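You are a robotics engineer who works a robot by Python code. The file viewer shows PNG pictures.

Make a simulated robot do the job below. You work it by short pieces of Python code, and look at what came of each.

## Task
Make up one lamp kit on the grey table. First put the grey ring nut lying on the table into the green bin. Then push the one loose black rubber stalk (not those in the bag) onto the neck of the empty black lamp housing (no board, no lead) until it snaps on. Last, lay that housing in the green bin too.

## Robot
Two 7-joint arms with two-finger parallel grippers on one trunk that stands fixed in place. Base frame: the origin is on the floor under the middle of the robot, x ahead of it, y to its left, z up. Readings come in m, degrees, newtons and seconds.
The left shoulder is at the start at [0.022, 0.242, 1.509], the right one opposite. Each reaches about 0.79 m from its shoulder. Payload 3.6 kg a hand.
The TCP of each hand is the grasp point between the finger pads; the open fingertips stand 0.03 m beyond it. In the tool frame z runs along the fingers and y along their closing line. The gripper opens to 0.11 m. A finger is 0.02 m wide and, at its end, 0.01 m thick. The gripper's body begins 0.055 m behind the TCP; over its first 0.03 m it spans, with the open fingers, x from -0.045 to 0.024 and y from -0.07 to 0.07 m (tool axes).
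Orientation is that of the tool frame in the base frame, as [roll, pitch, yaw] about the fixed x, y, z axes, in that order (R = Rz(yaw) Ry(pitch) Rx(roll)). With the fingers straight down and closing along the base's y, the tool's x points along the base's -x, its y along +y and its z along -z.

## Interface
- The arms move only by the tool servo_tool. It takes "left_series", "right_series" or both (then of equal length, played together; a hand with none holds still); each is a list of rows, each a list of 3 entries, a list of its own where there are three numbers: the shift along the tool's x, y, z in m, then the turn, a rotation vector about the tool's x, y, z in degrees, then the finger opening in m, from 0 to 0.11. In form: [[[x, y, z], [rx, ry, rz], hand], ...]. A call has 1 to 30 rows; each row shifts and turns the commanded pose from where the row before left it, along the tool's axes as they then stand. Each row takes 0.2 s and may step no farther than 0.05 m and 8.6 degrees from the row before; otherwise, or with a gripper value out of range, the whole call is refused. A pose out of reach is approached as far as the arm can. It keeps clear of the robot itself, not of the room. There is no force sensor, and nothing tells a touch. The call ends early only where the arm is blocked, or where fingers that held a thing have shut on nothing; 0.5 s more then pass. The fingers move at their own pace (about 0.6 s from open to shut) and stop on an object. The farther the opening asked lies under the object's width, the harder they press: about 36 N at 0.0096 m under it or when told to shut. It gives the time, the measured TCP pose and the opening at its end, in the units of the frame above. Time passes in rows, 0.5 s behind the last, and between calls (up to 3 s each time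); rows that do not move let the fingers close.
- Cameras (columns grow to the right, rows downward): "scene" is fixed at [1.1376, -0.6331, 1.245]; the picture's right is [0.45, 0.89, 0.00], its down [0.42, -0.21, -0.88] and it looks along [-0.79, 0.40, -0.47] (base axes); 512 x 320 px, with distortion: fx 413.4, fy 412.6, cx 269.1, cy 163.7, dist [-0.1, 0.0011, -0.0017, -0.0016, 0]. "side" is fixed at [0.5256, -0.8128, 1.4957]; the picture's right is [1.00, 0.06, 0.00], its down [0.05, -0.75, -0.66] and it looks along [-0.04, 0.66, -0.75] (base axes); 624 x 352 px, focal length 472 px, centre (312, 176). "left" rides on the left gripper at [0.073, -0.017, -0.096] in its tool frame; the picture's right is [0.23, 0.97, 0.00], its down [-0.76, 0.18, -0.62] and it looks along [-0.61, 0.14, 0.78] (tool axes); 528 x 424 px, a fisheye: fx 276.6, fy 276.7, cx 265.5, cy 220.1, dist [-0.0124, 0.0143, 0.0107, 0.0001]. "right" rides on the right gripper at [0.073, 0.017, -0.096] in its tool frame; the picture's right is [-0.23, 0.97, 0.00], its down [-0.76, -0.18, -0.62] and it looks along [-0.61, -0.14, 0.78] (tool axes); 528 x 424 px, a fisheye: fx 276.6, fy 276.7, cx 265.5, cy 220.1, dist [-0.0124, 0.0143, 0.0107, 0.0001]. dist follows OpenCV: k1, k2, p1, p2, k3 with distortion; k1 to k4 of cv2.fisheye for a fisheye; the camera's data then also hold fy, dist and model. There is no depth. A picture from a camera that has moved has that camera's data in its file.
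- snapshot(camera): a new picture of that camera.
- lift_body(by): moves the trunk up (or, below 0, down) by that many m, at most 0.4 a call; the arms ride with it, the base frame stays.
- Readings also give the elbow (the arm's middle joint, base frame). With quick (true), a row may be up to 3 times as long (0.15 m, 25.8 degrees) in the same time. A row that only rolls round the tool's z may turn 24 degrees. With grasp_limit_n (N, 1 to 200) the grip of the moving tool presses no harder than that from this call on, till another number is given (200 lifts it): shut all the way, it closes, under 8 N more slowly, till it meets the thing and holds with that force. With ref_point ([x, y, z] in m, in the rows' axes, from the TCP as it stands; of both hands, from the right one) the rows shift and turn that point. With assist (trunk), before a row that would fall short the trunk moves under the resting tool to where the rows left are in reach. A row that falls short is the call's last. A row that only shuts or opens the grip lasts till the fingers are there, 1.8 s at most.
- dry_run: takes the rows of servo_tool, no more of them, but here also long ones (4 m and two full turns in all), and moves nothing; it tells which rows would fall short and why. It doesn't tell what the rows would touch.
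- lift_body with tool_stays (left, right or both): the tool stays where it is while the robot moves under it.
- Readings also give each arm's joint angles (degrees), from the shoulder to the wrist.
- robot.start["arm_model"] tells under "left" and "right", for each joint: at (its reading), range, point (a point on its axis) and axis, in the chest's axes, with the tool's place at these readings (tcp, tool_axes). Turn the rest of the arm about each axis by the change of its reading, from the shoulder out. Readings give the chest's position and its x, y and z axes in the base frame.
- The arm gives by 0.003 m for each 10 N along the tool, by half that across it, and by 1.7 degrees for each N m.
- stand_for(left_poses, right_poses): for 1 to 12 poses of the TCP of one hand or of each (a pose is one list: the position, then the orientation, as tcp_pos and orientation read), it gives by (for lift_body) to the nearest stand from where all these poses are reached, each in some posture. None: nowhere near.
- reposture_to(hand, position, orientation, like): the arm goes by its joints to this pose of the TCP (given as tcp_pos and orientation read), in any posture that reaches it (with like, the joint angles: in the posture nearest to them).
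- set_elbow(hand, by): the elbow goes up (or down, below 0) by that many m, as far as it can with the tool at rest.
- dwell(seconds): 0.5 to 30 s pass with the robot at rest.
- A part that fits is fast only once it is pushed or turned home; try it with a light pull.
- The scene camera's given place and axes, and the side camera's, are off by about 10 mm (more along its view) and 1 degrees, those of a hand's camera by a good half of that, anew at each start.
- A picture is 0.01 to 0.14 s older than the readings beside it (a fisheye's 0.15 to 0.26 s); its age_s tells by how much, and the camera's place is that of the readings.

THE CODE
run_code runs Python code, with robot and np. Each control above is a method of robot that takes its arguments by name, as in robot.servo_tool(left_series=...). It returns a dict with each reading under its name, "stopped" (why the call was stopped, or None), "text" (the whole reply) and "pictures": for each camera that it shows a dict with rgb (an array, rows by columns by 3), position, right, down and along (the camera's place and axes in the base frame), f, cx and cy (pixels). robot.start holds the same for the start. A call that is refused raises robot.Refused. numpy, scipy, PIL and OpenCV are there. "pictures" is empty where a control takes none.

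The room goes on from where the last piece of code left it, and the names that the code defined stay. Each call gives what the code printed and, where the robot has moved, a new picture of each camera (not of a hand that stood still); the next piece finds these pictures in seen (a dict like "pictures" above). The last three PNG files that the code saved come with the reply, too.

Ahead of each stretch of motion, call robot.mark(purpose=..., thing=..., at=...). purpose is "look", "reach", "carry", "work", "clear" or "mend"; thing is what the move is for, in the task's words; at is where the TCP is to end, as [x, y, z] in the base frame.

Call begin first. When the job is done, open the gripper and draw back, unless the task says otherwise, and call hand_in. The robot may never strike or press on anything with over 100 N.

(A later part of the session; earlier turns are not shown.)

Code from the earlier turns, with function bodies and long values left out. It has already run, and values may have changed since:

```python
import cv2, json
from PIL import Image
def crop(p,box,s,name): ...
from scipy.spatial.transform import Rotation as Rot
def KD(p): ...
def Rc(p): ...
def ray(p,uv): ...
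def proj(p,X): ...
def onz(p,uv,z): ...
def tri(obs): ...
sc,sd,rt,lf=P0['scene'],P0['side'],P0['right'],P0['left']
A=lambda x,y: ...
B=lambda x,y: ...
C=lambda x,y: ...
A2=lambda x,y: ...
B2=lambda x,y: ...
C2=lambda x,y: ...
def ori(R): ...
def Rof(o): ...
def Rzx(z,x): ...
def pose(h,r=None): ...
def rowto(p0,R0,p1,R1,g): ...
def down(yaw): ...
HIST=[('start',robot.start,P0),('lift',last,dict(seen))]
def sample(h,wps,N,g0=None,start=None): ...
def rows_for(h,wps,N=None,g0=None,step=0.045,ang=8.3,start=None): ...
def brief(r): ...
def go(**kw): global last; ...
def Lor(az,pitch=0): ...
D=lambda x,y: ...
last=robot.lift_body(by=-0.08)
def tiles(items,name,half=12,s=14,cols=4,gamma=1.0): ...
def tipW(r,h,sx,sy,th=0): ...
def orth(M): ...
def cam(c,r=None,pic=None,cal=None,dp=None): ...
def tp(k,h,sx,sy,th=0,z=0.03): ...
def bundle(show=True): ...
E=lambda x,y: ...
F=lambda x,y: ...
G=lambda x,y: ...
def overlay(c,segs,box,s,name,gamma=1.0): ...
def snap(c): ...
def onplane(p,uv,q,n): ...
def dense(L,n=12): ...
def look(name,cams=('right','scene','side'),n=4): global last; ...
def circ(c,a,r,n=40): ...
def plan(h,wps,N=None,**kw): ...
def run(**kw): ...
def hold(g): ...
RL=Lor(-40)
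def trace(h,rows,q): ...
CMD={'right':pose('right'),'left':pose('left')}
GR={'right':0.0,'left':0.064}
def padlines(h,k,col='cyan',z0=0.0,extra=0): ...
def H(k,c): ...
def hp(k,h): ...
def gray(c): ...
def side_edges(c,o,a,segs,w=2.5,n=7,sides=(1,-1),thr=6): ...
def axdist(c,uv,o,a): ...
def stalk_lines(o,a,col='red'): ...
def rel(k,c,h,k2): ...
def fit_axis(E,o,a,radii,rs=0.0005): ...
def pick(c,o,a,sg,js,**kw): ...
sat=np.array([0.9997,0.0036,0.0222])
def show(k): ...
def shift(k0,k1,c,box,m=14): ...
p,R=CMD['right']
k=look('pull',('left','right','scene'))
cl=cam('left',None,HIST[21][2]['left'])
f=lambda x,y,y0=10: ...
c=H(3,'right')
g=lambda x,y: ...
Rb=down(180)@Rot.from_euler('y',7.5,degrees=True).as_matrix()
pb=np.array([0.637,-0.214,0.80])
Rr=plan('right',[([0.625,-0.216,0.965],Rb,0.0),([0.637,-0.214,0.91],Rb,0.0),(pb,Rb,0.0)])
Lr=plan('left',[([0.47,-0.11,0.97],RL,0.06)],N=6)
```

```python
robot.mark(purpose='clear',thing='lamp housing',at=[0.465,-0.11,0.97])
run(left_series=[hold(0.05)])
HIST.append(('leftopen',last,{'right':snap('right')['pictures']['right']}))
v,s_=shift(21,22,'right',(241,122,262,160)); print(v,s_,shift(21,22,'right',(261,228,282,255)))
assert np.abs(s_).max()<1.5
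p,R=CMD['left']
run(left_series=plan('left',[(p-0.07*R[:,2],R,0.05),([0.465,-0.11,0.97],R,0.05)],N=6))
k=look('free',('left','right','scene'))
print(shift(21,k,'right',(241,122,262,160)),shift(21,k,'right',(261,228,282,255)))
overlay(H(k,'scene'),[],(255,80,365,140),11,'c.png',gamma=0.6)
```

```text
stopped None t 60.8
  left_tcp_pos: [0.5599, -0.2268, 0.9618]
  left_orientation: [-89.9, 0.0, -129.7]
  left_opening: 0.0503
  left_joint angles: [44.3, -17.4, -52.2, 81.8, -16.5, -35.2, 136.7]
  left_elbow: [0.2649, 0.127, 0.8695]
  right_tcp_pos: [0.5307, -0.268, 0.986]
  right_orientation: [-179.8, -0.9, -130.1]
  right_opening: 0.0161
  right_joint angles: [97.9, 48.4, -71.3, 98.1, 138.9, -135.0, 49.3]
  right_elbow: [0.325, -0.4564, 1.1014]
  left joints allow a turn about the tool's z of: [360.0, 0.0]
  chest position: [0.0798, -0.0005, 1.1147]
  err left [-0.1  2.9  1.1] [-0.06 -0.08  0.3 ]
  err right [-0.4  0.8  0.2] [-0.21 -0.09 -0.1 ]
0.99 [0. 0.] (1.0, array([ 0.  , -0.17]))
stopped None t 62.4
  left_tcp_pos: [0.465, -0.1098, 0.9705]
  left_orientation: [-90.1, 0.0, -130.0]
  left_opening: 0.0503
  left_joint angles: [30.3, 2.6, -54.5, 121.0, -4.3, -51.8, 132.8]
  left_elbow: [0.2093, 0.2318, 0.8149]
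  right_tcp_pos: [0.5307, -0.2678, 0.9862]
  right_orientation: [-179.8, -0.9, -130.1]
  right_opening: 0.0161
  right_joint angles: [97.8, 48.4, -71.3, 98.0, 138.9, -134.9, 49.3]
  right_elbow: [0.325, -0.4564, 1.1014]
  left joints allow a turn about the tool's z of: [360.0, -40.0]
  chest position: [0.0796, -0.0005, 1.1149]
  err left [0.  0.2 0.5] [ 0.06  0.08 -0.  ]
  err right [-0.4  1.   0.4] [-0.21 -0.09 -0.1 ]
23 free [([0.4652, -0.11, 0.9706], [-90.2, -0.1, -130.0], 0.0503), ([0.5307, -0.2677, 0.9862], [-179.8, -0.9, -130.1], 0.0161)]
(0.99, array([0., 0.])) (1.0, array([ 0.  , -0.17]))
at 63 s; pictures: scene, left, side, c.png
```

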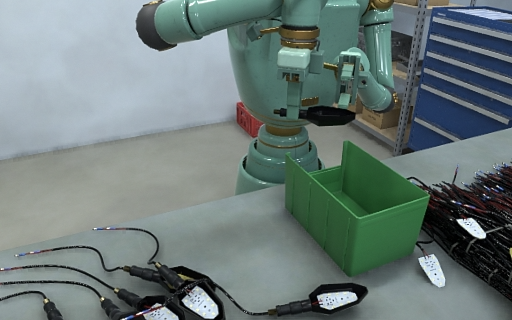

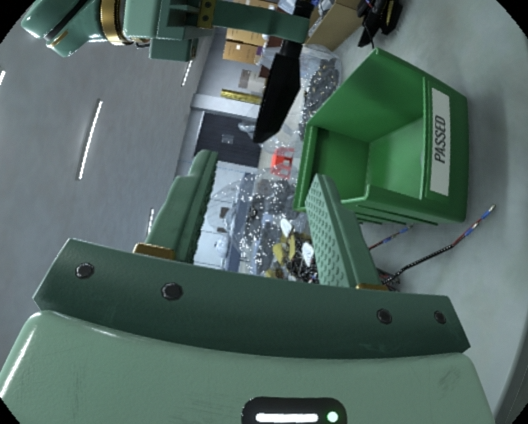

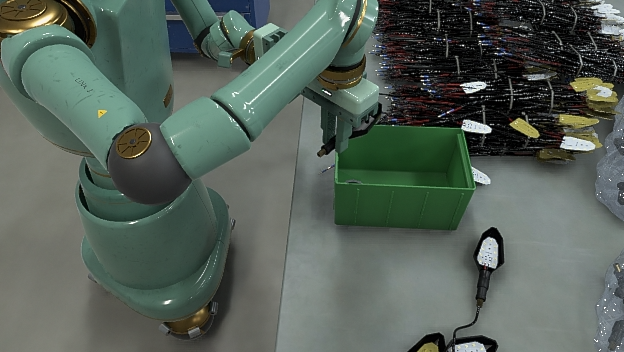

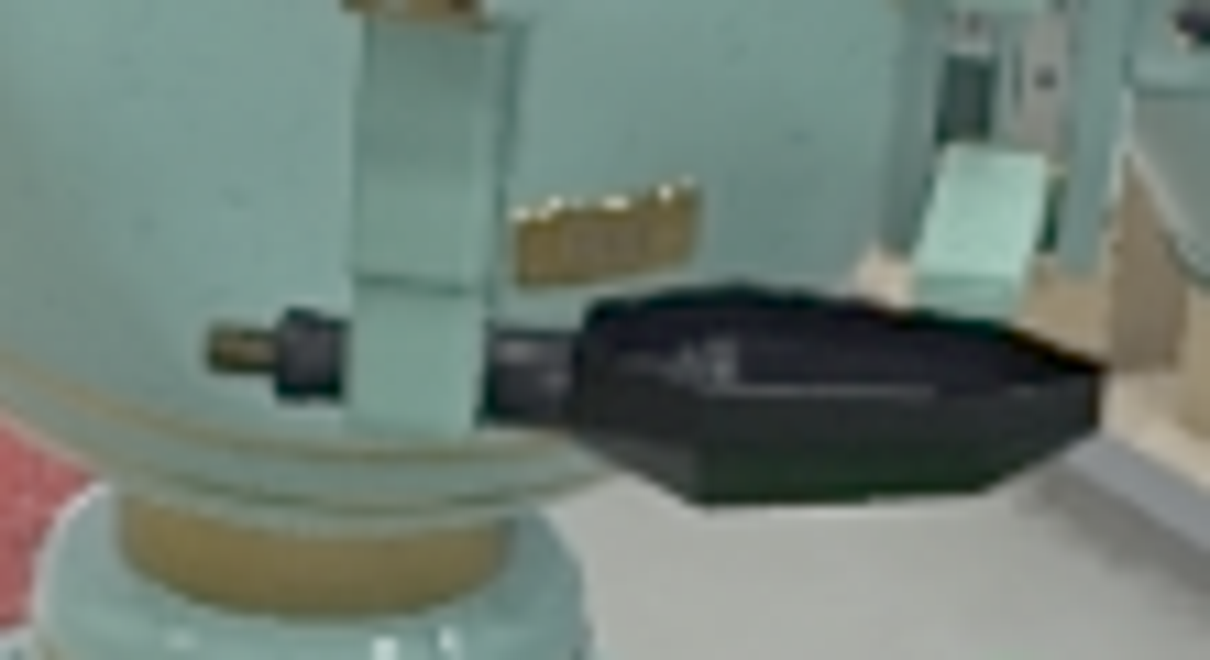

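```python
ledge=onplane(H(0,'side'),B2(826,148),[0,-0.1435,0],[0,1,0]); print('ledge',ledge)
assert ledge[0]>0.745
Rb=down(179.5)@Rot.from_euler('y',1.0,degrees=True).as_matrix()
pb=np.array([0.6395,-0.2138,0.8015])
Rr=plan('right',[([0.612,-0.214,0.955],Rb,0.0),([0.617,-0.2136,0.875],Rb,0.0),([0.638,-0.2138,0.822],Rb,0.0),(pb,Rb,0.0)],N=18)
print(np.c_[trace('right',Rr,[-0.113,0,0.012]),trace('right',Rr,[0.0375,0,0.028])])
d=robot.dry_run(right_series=Rr); assert 'every row' in d['text']
robot.mark(purpose='carry',thing='lamp housing with the stalk on it',at=pb.tolist())
run(right_series=Rr)
```

```text
ledge [ 0.7605 -0.1435  0.8722]
[[ 0.6082 -0.1817  0.9722  0.5091 -0.2952  0.9583]
 [ 0.6213 -0.1801  0.972   0.5157 -0.2877  0.9581]
 [ 0.6417 -0.1787  0.971   0.5262 -0.2756  0.9572]
 [ 0.6602 -0.1788  0.9692  0.5359 -0.2641  0.9554]
 [ 0.6767 -0.1804  0.9667  0.5448 -0.2532  0.953 ]
 [ 0.691  -0.1836  0.9634  0.5526 -0.2433  0.9498]
 [ 0.703  -0.1883  0.9594  0.5595 -0.2343  0.9458]
 [ 0.7126 -0.1946  0.9547  0.5653 -0.2265  0.9412]
 [ 0.7196 -0.2025  0.9492  0.5699 -0.22    0.9357]
 [ 0.724  -0.2119  0.943   0.5733 -0.2149  0.9296]
 [ 0.7261 -0.2148  0.9314  0.5753 -0.2135  0.9181]
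 [ 0.7272 -0.2147  0.9063  0.5764 -0.2134  0.8929]
 [ 0.7285 -0.2146  0.8767  0.5777 -0.2133  0.8633]
 [ 0.732  -0.2146  0.8519  0.5812 -0.2133  0.8385]
 [ 0.743  -0.2147  0.8296  0.5922 -0.2134  0.8162]
 [ 0.7509 -0.2148  0.8069  0.6001 -0.2135  0.7935]
 [ 0.7522 -0.2148  0.7924  0.6014 -0.2135  0.7791]
 [ 0.7523 -0.2148  0.7875  0.6015 -0.2135  0.7742]]
stopped None t 66.9
  left_tcp_pos: [0.4649, -0.1099, 0.9709]
  left_orientation: [-90.1, -0.1, -130.0]
  left_opening: 0.0503
  left_joint angles: [30.3, 2.5, -54.5, 121.0, -4.3, -51.9, 132.8]
  left_elbow: [0.2097, 0.2295, 0.8161]
  right_tcp_pos: [0.6389, -0.2141, 0.8028]
  right_orientation: [-179.9, -0.5, 179.6]
  right_opening: 0.0161
  right_joint angles: [84.0, 23.7, -75.7, 56.9, 105.4, -104.8, 65.0]
  right_elbow: [0.3825, -0.3399, 1.0215]
  right joints allow a turn about the tool's z of: [110.0, -240.0]
  chest position: [0.0794, -0.0003, 1.1145]
  err left [-0.1  0.1  0.9] [-0.01  0.14 -0.  ]
  err right [-0.6 -0.3  1.3] [-0.1 -0.5  0.1]
at 67 s; pictures: scene, right, side
```

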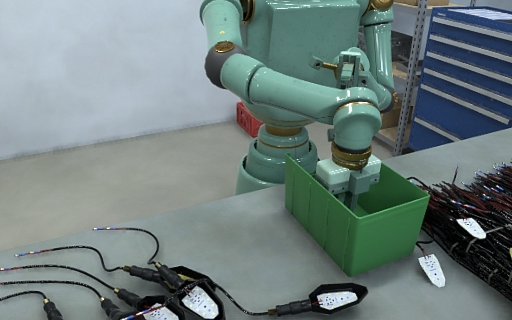

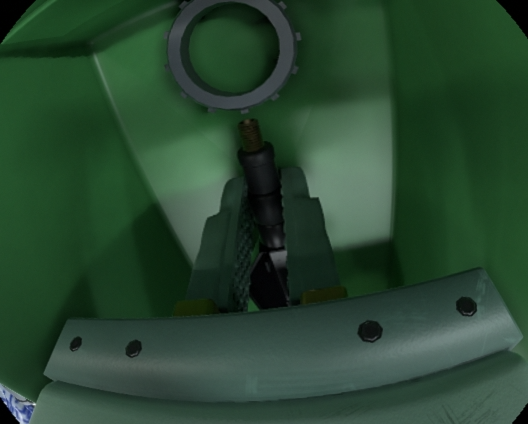

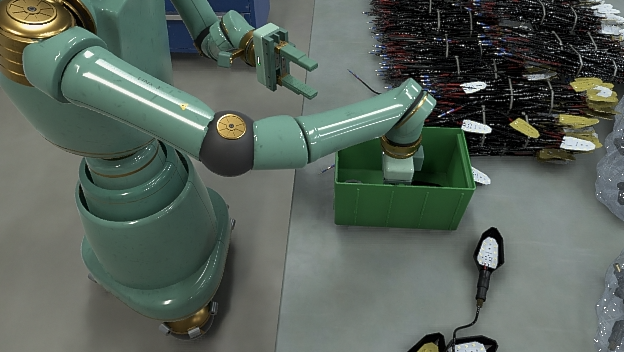

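```python
robot.mark(purpose='clear',thing='lamp housing with the stalk on it',at=[0.615,-0.214,0.99])
GR['right']=0.045
run(right_series=[hold(0.045)]+plan('right',[([0.637,-0.2138,0.88],Rb,0.045),([0.615,-0.214,0.99],Rb,0.045)],N=8))
k=look('end',('left','right','scene','side'))
overlay(H(k,'right'),[],(170,40,370,260),5,'a.png',gamma=0.7)
Image.fromarray(np.clip(np.abs(HIST[k][2]['side']['rgb'].astype(int)-sd['rgb'])*3,0,255).astype(np.uint8)).resize((1248,704)).save('b.png')
Image.fromarray(np.clip(np.abs(HIST[k][2]['scene']['rgb'].astype(int)-sc['rgb'])*3,0,255).astype(np.uint8)).resize((1024,640)).save('c.png')
```

```text
stopped None t 69.4
  left_tcp_pos: [0.4653, -0.11, 0.9705]
  left_orientation: [-90.2, -0.1, -130.0]
  left_opening: 0.0503
  left_joint angles: [30.3, 2.5, -54.5, 121.0, -4.3, -51.9, 132.8]
  left_elbow: [0.2097, 0.2295, 0.8161]
  right_tcp_pos: [0.6143, -0.2145, 0.9879]
  right_orientation: [179.9, -1.0, 179.5]
  right_opening: 0.0454
  right_joint angles: [104.1, 30.2, -78.6, 70.5, 133.8, -128.4, 86.7]
  right_elbow: [0.3847, -0.3735, 1.1213]
  right joints allow a turn about the tool's z of: [120.0, -280.0]
  chest position: [0.08, -0.0005, 1.1143]
  err left [ 0.3 -0.   0.5] [ 0.05  0.22 -0.  ]
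  err right [-0.7 -0.5 -2.1] [ 0.1 -0.  -0. ]
24 end [([0.4653, -0.11, 0.9707], [-90.2, -0.1, -130.0], 0.0503), ([0.6144, -0.2144, 0.9879], [179.8, -1.1, 179.5], 0.0454)]
at 70 s; pictures: scene, right, side, a.png, b.png, c.png
```

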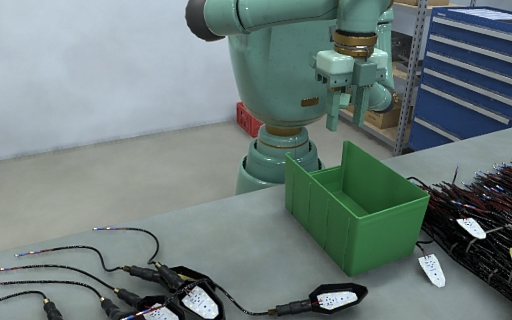

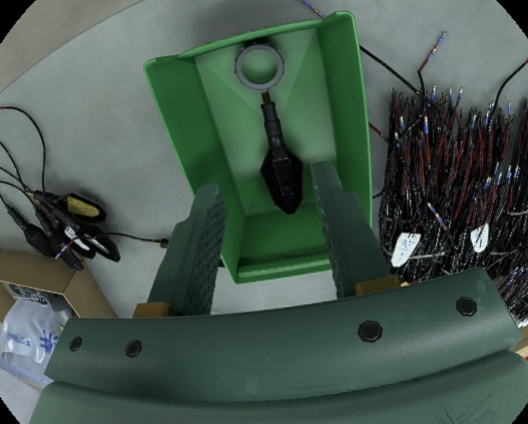

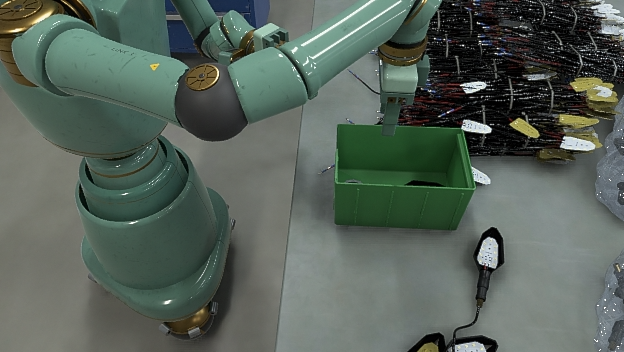

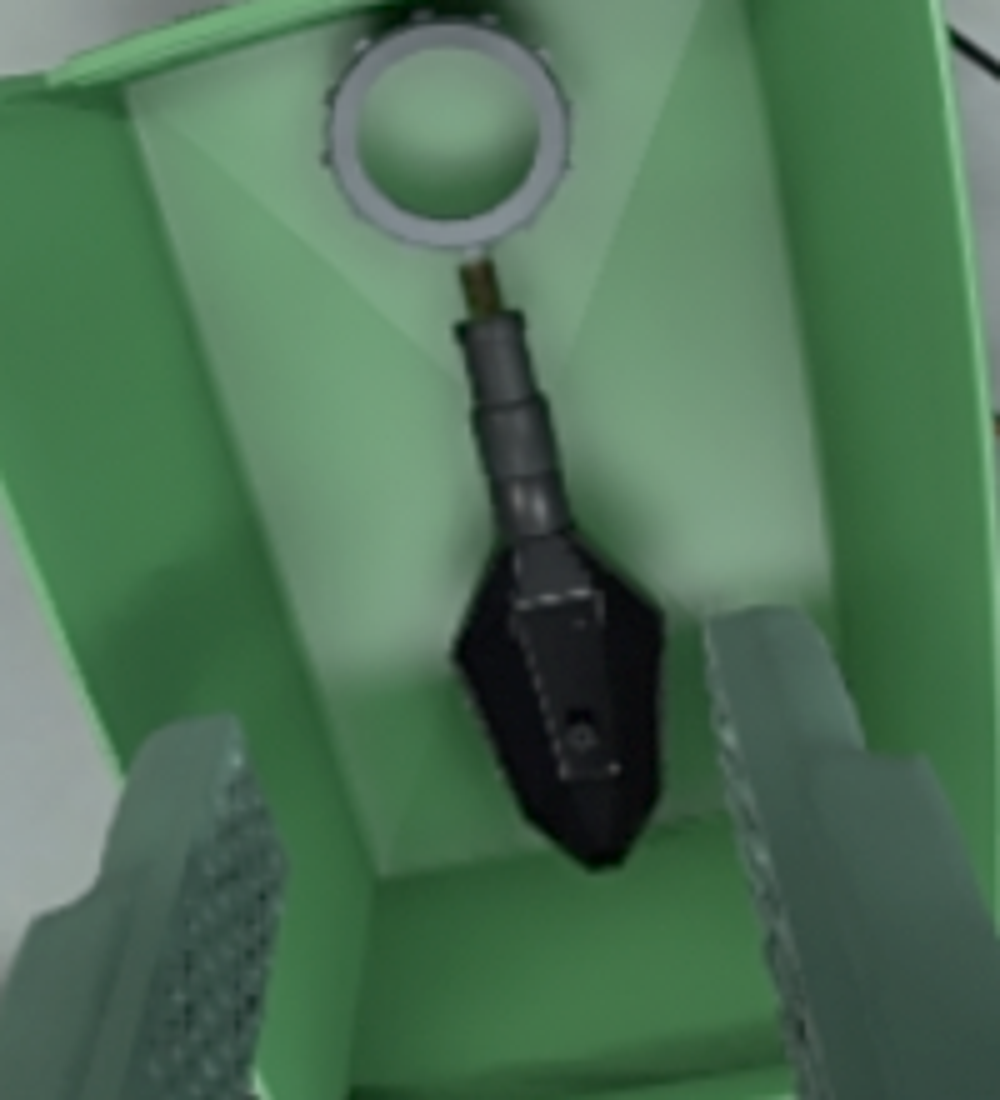

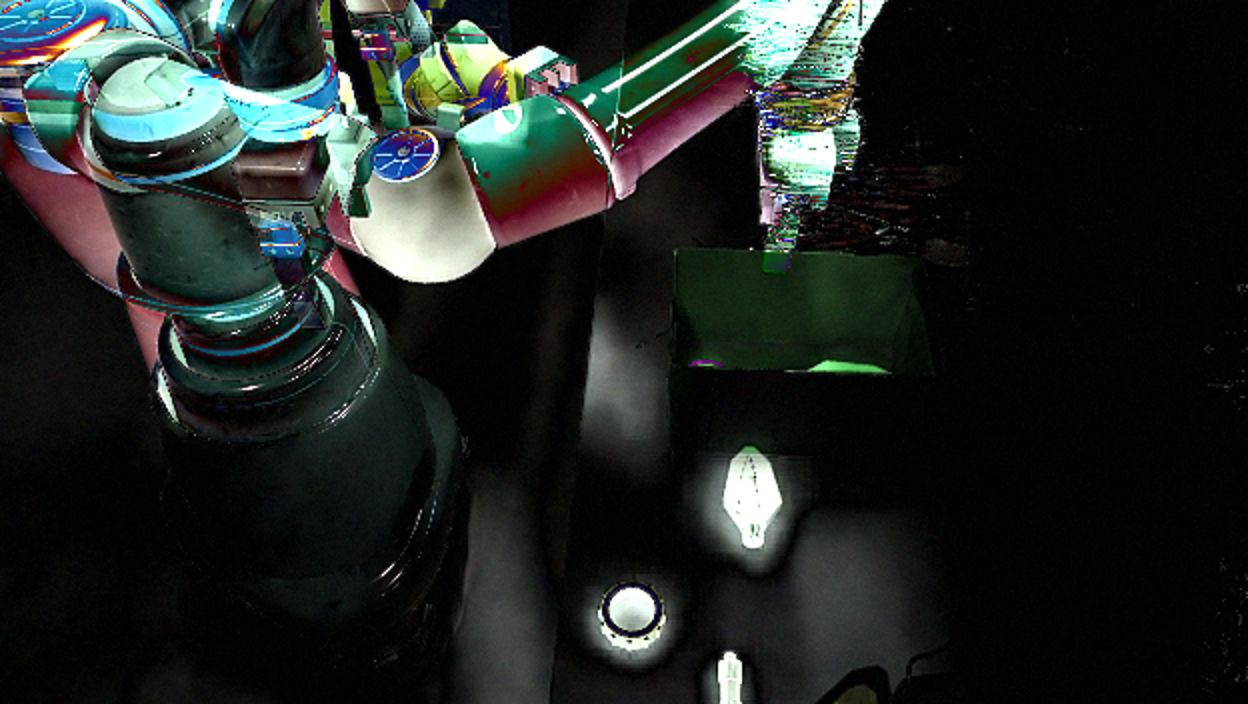

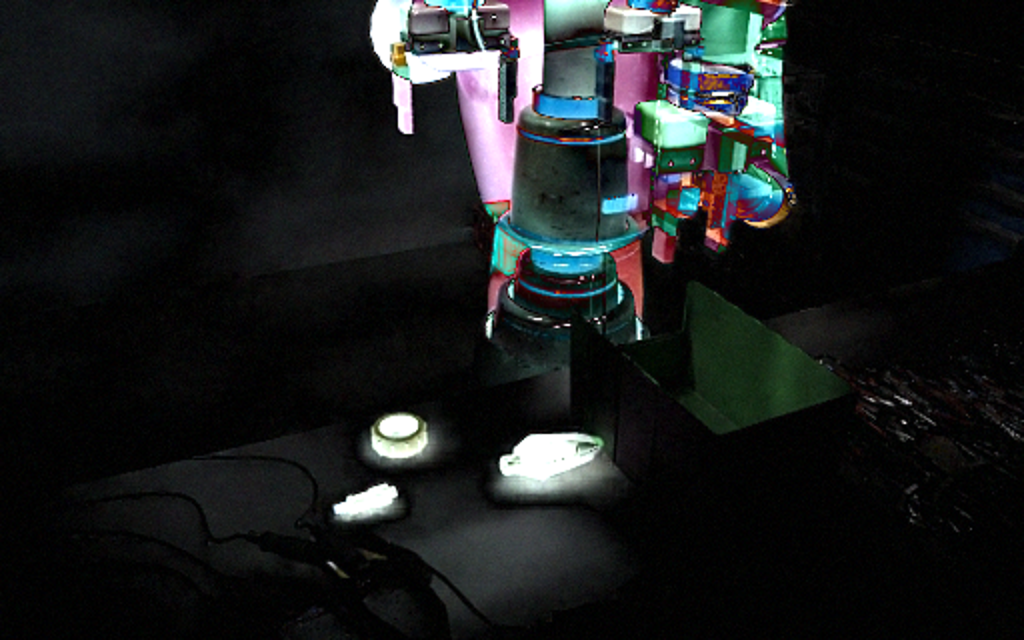

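Request:
hand_in()

```text
Handed in.
```

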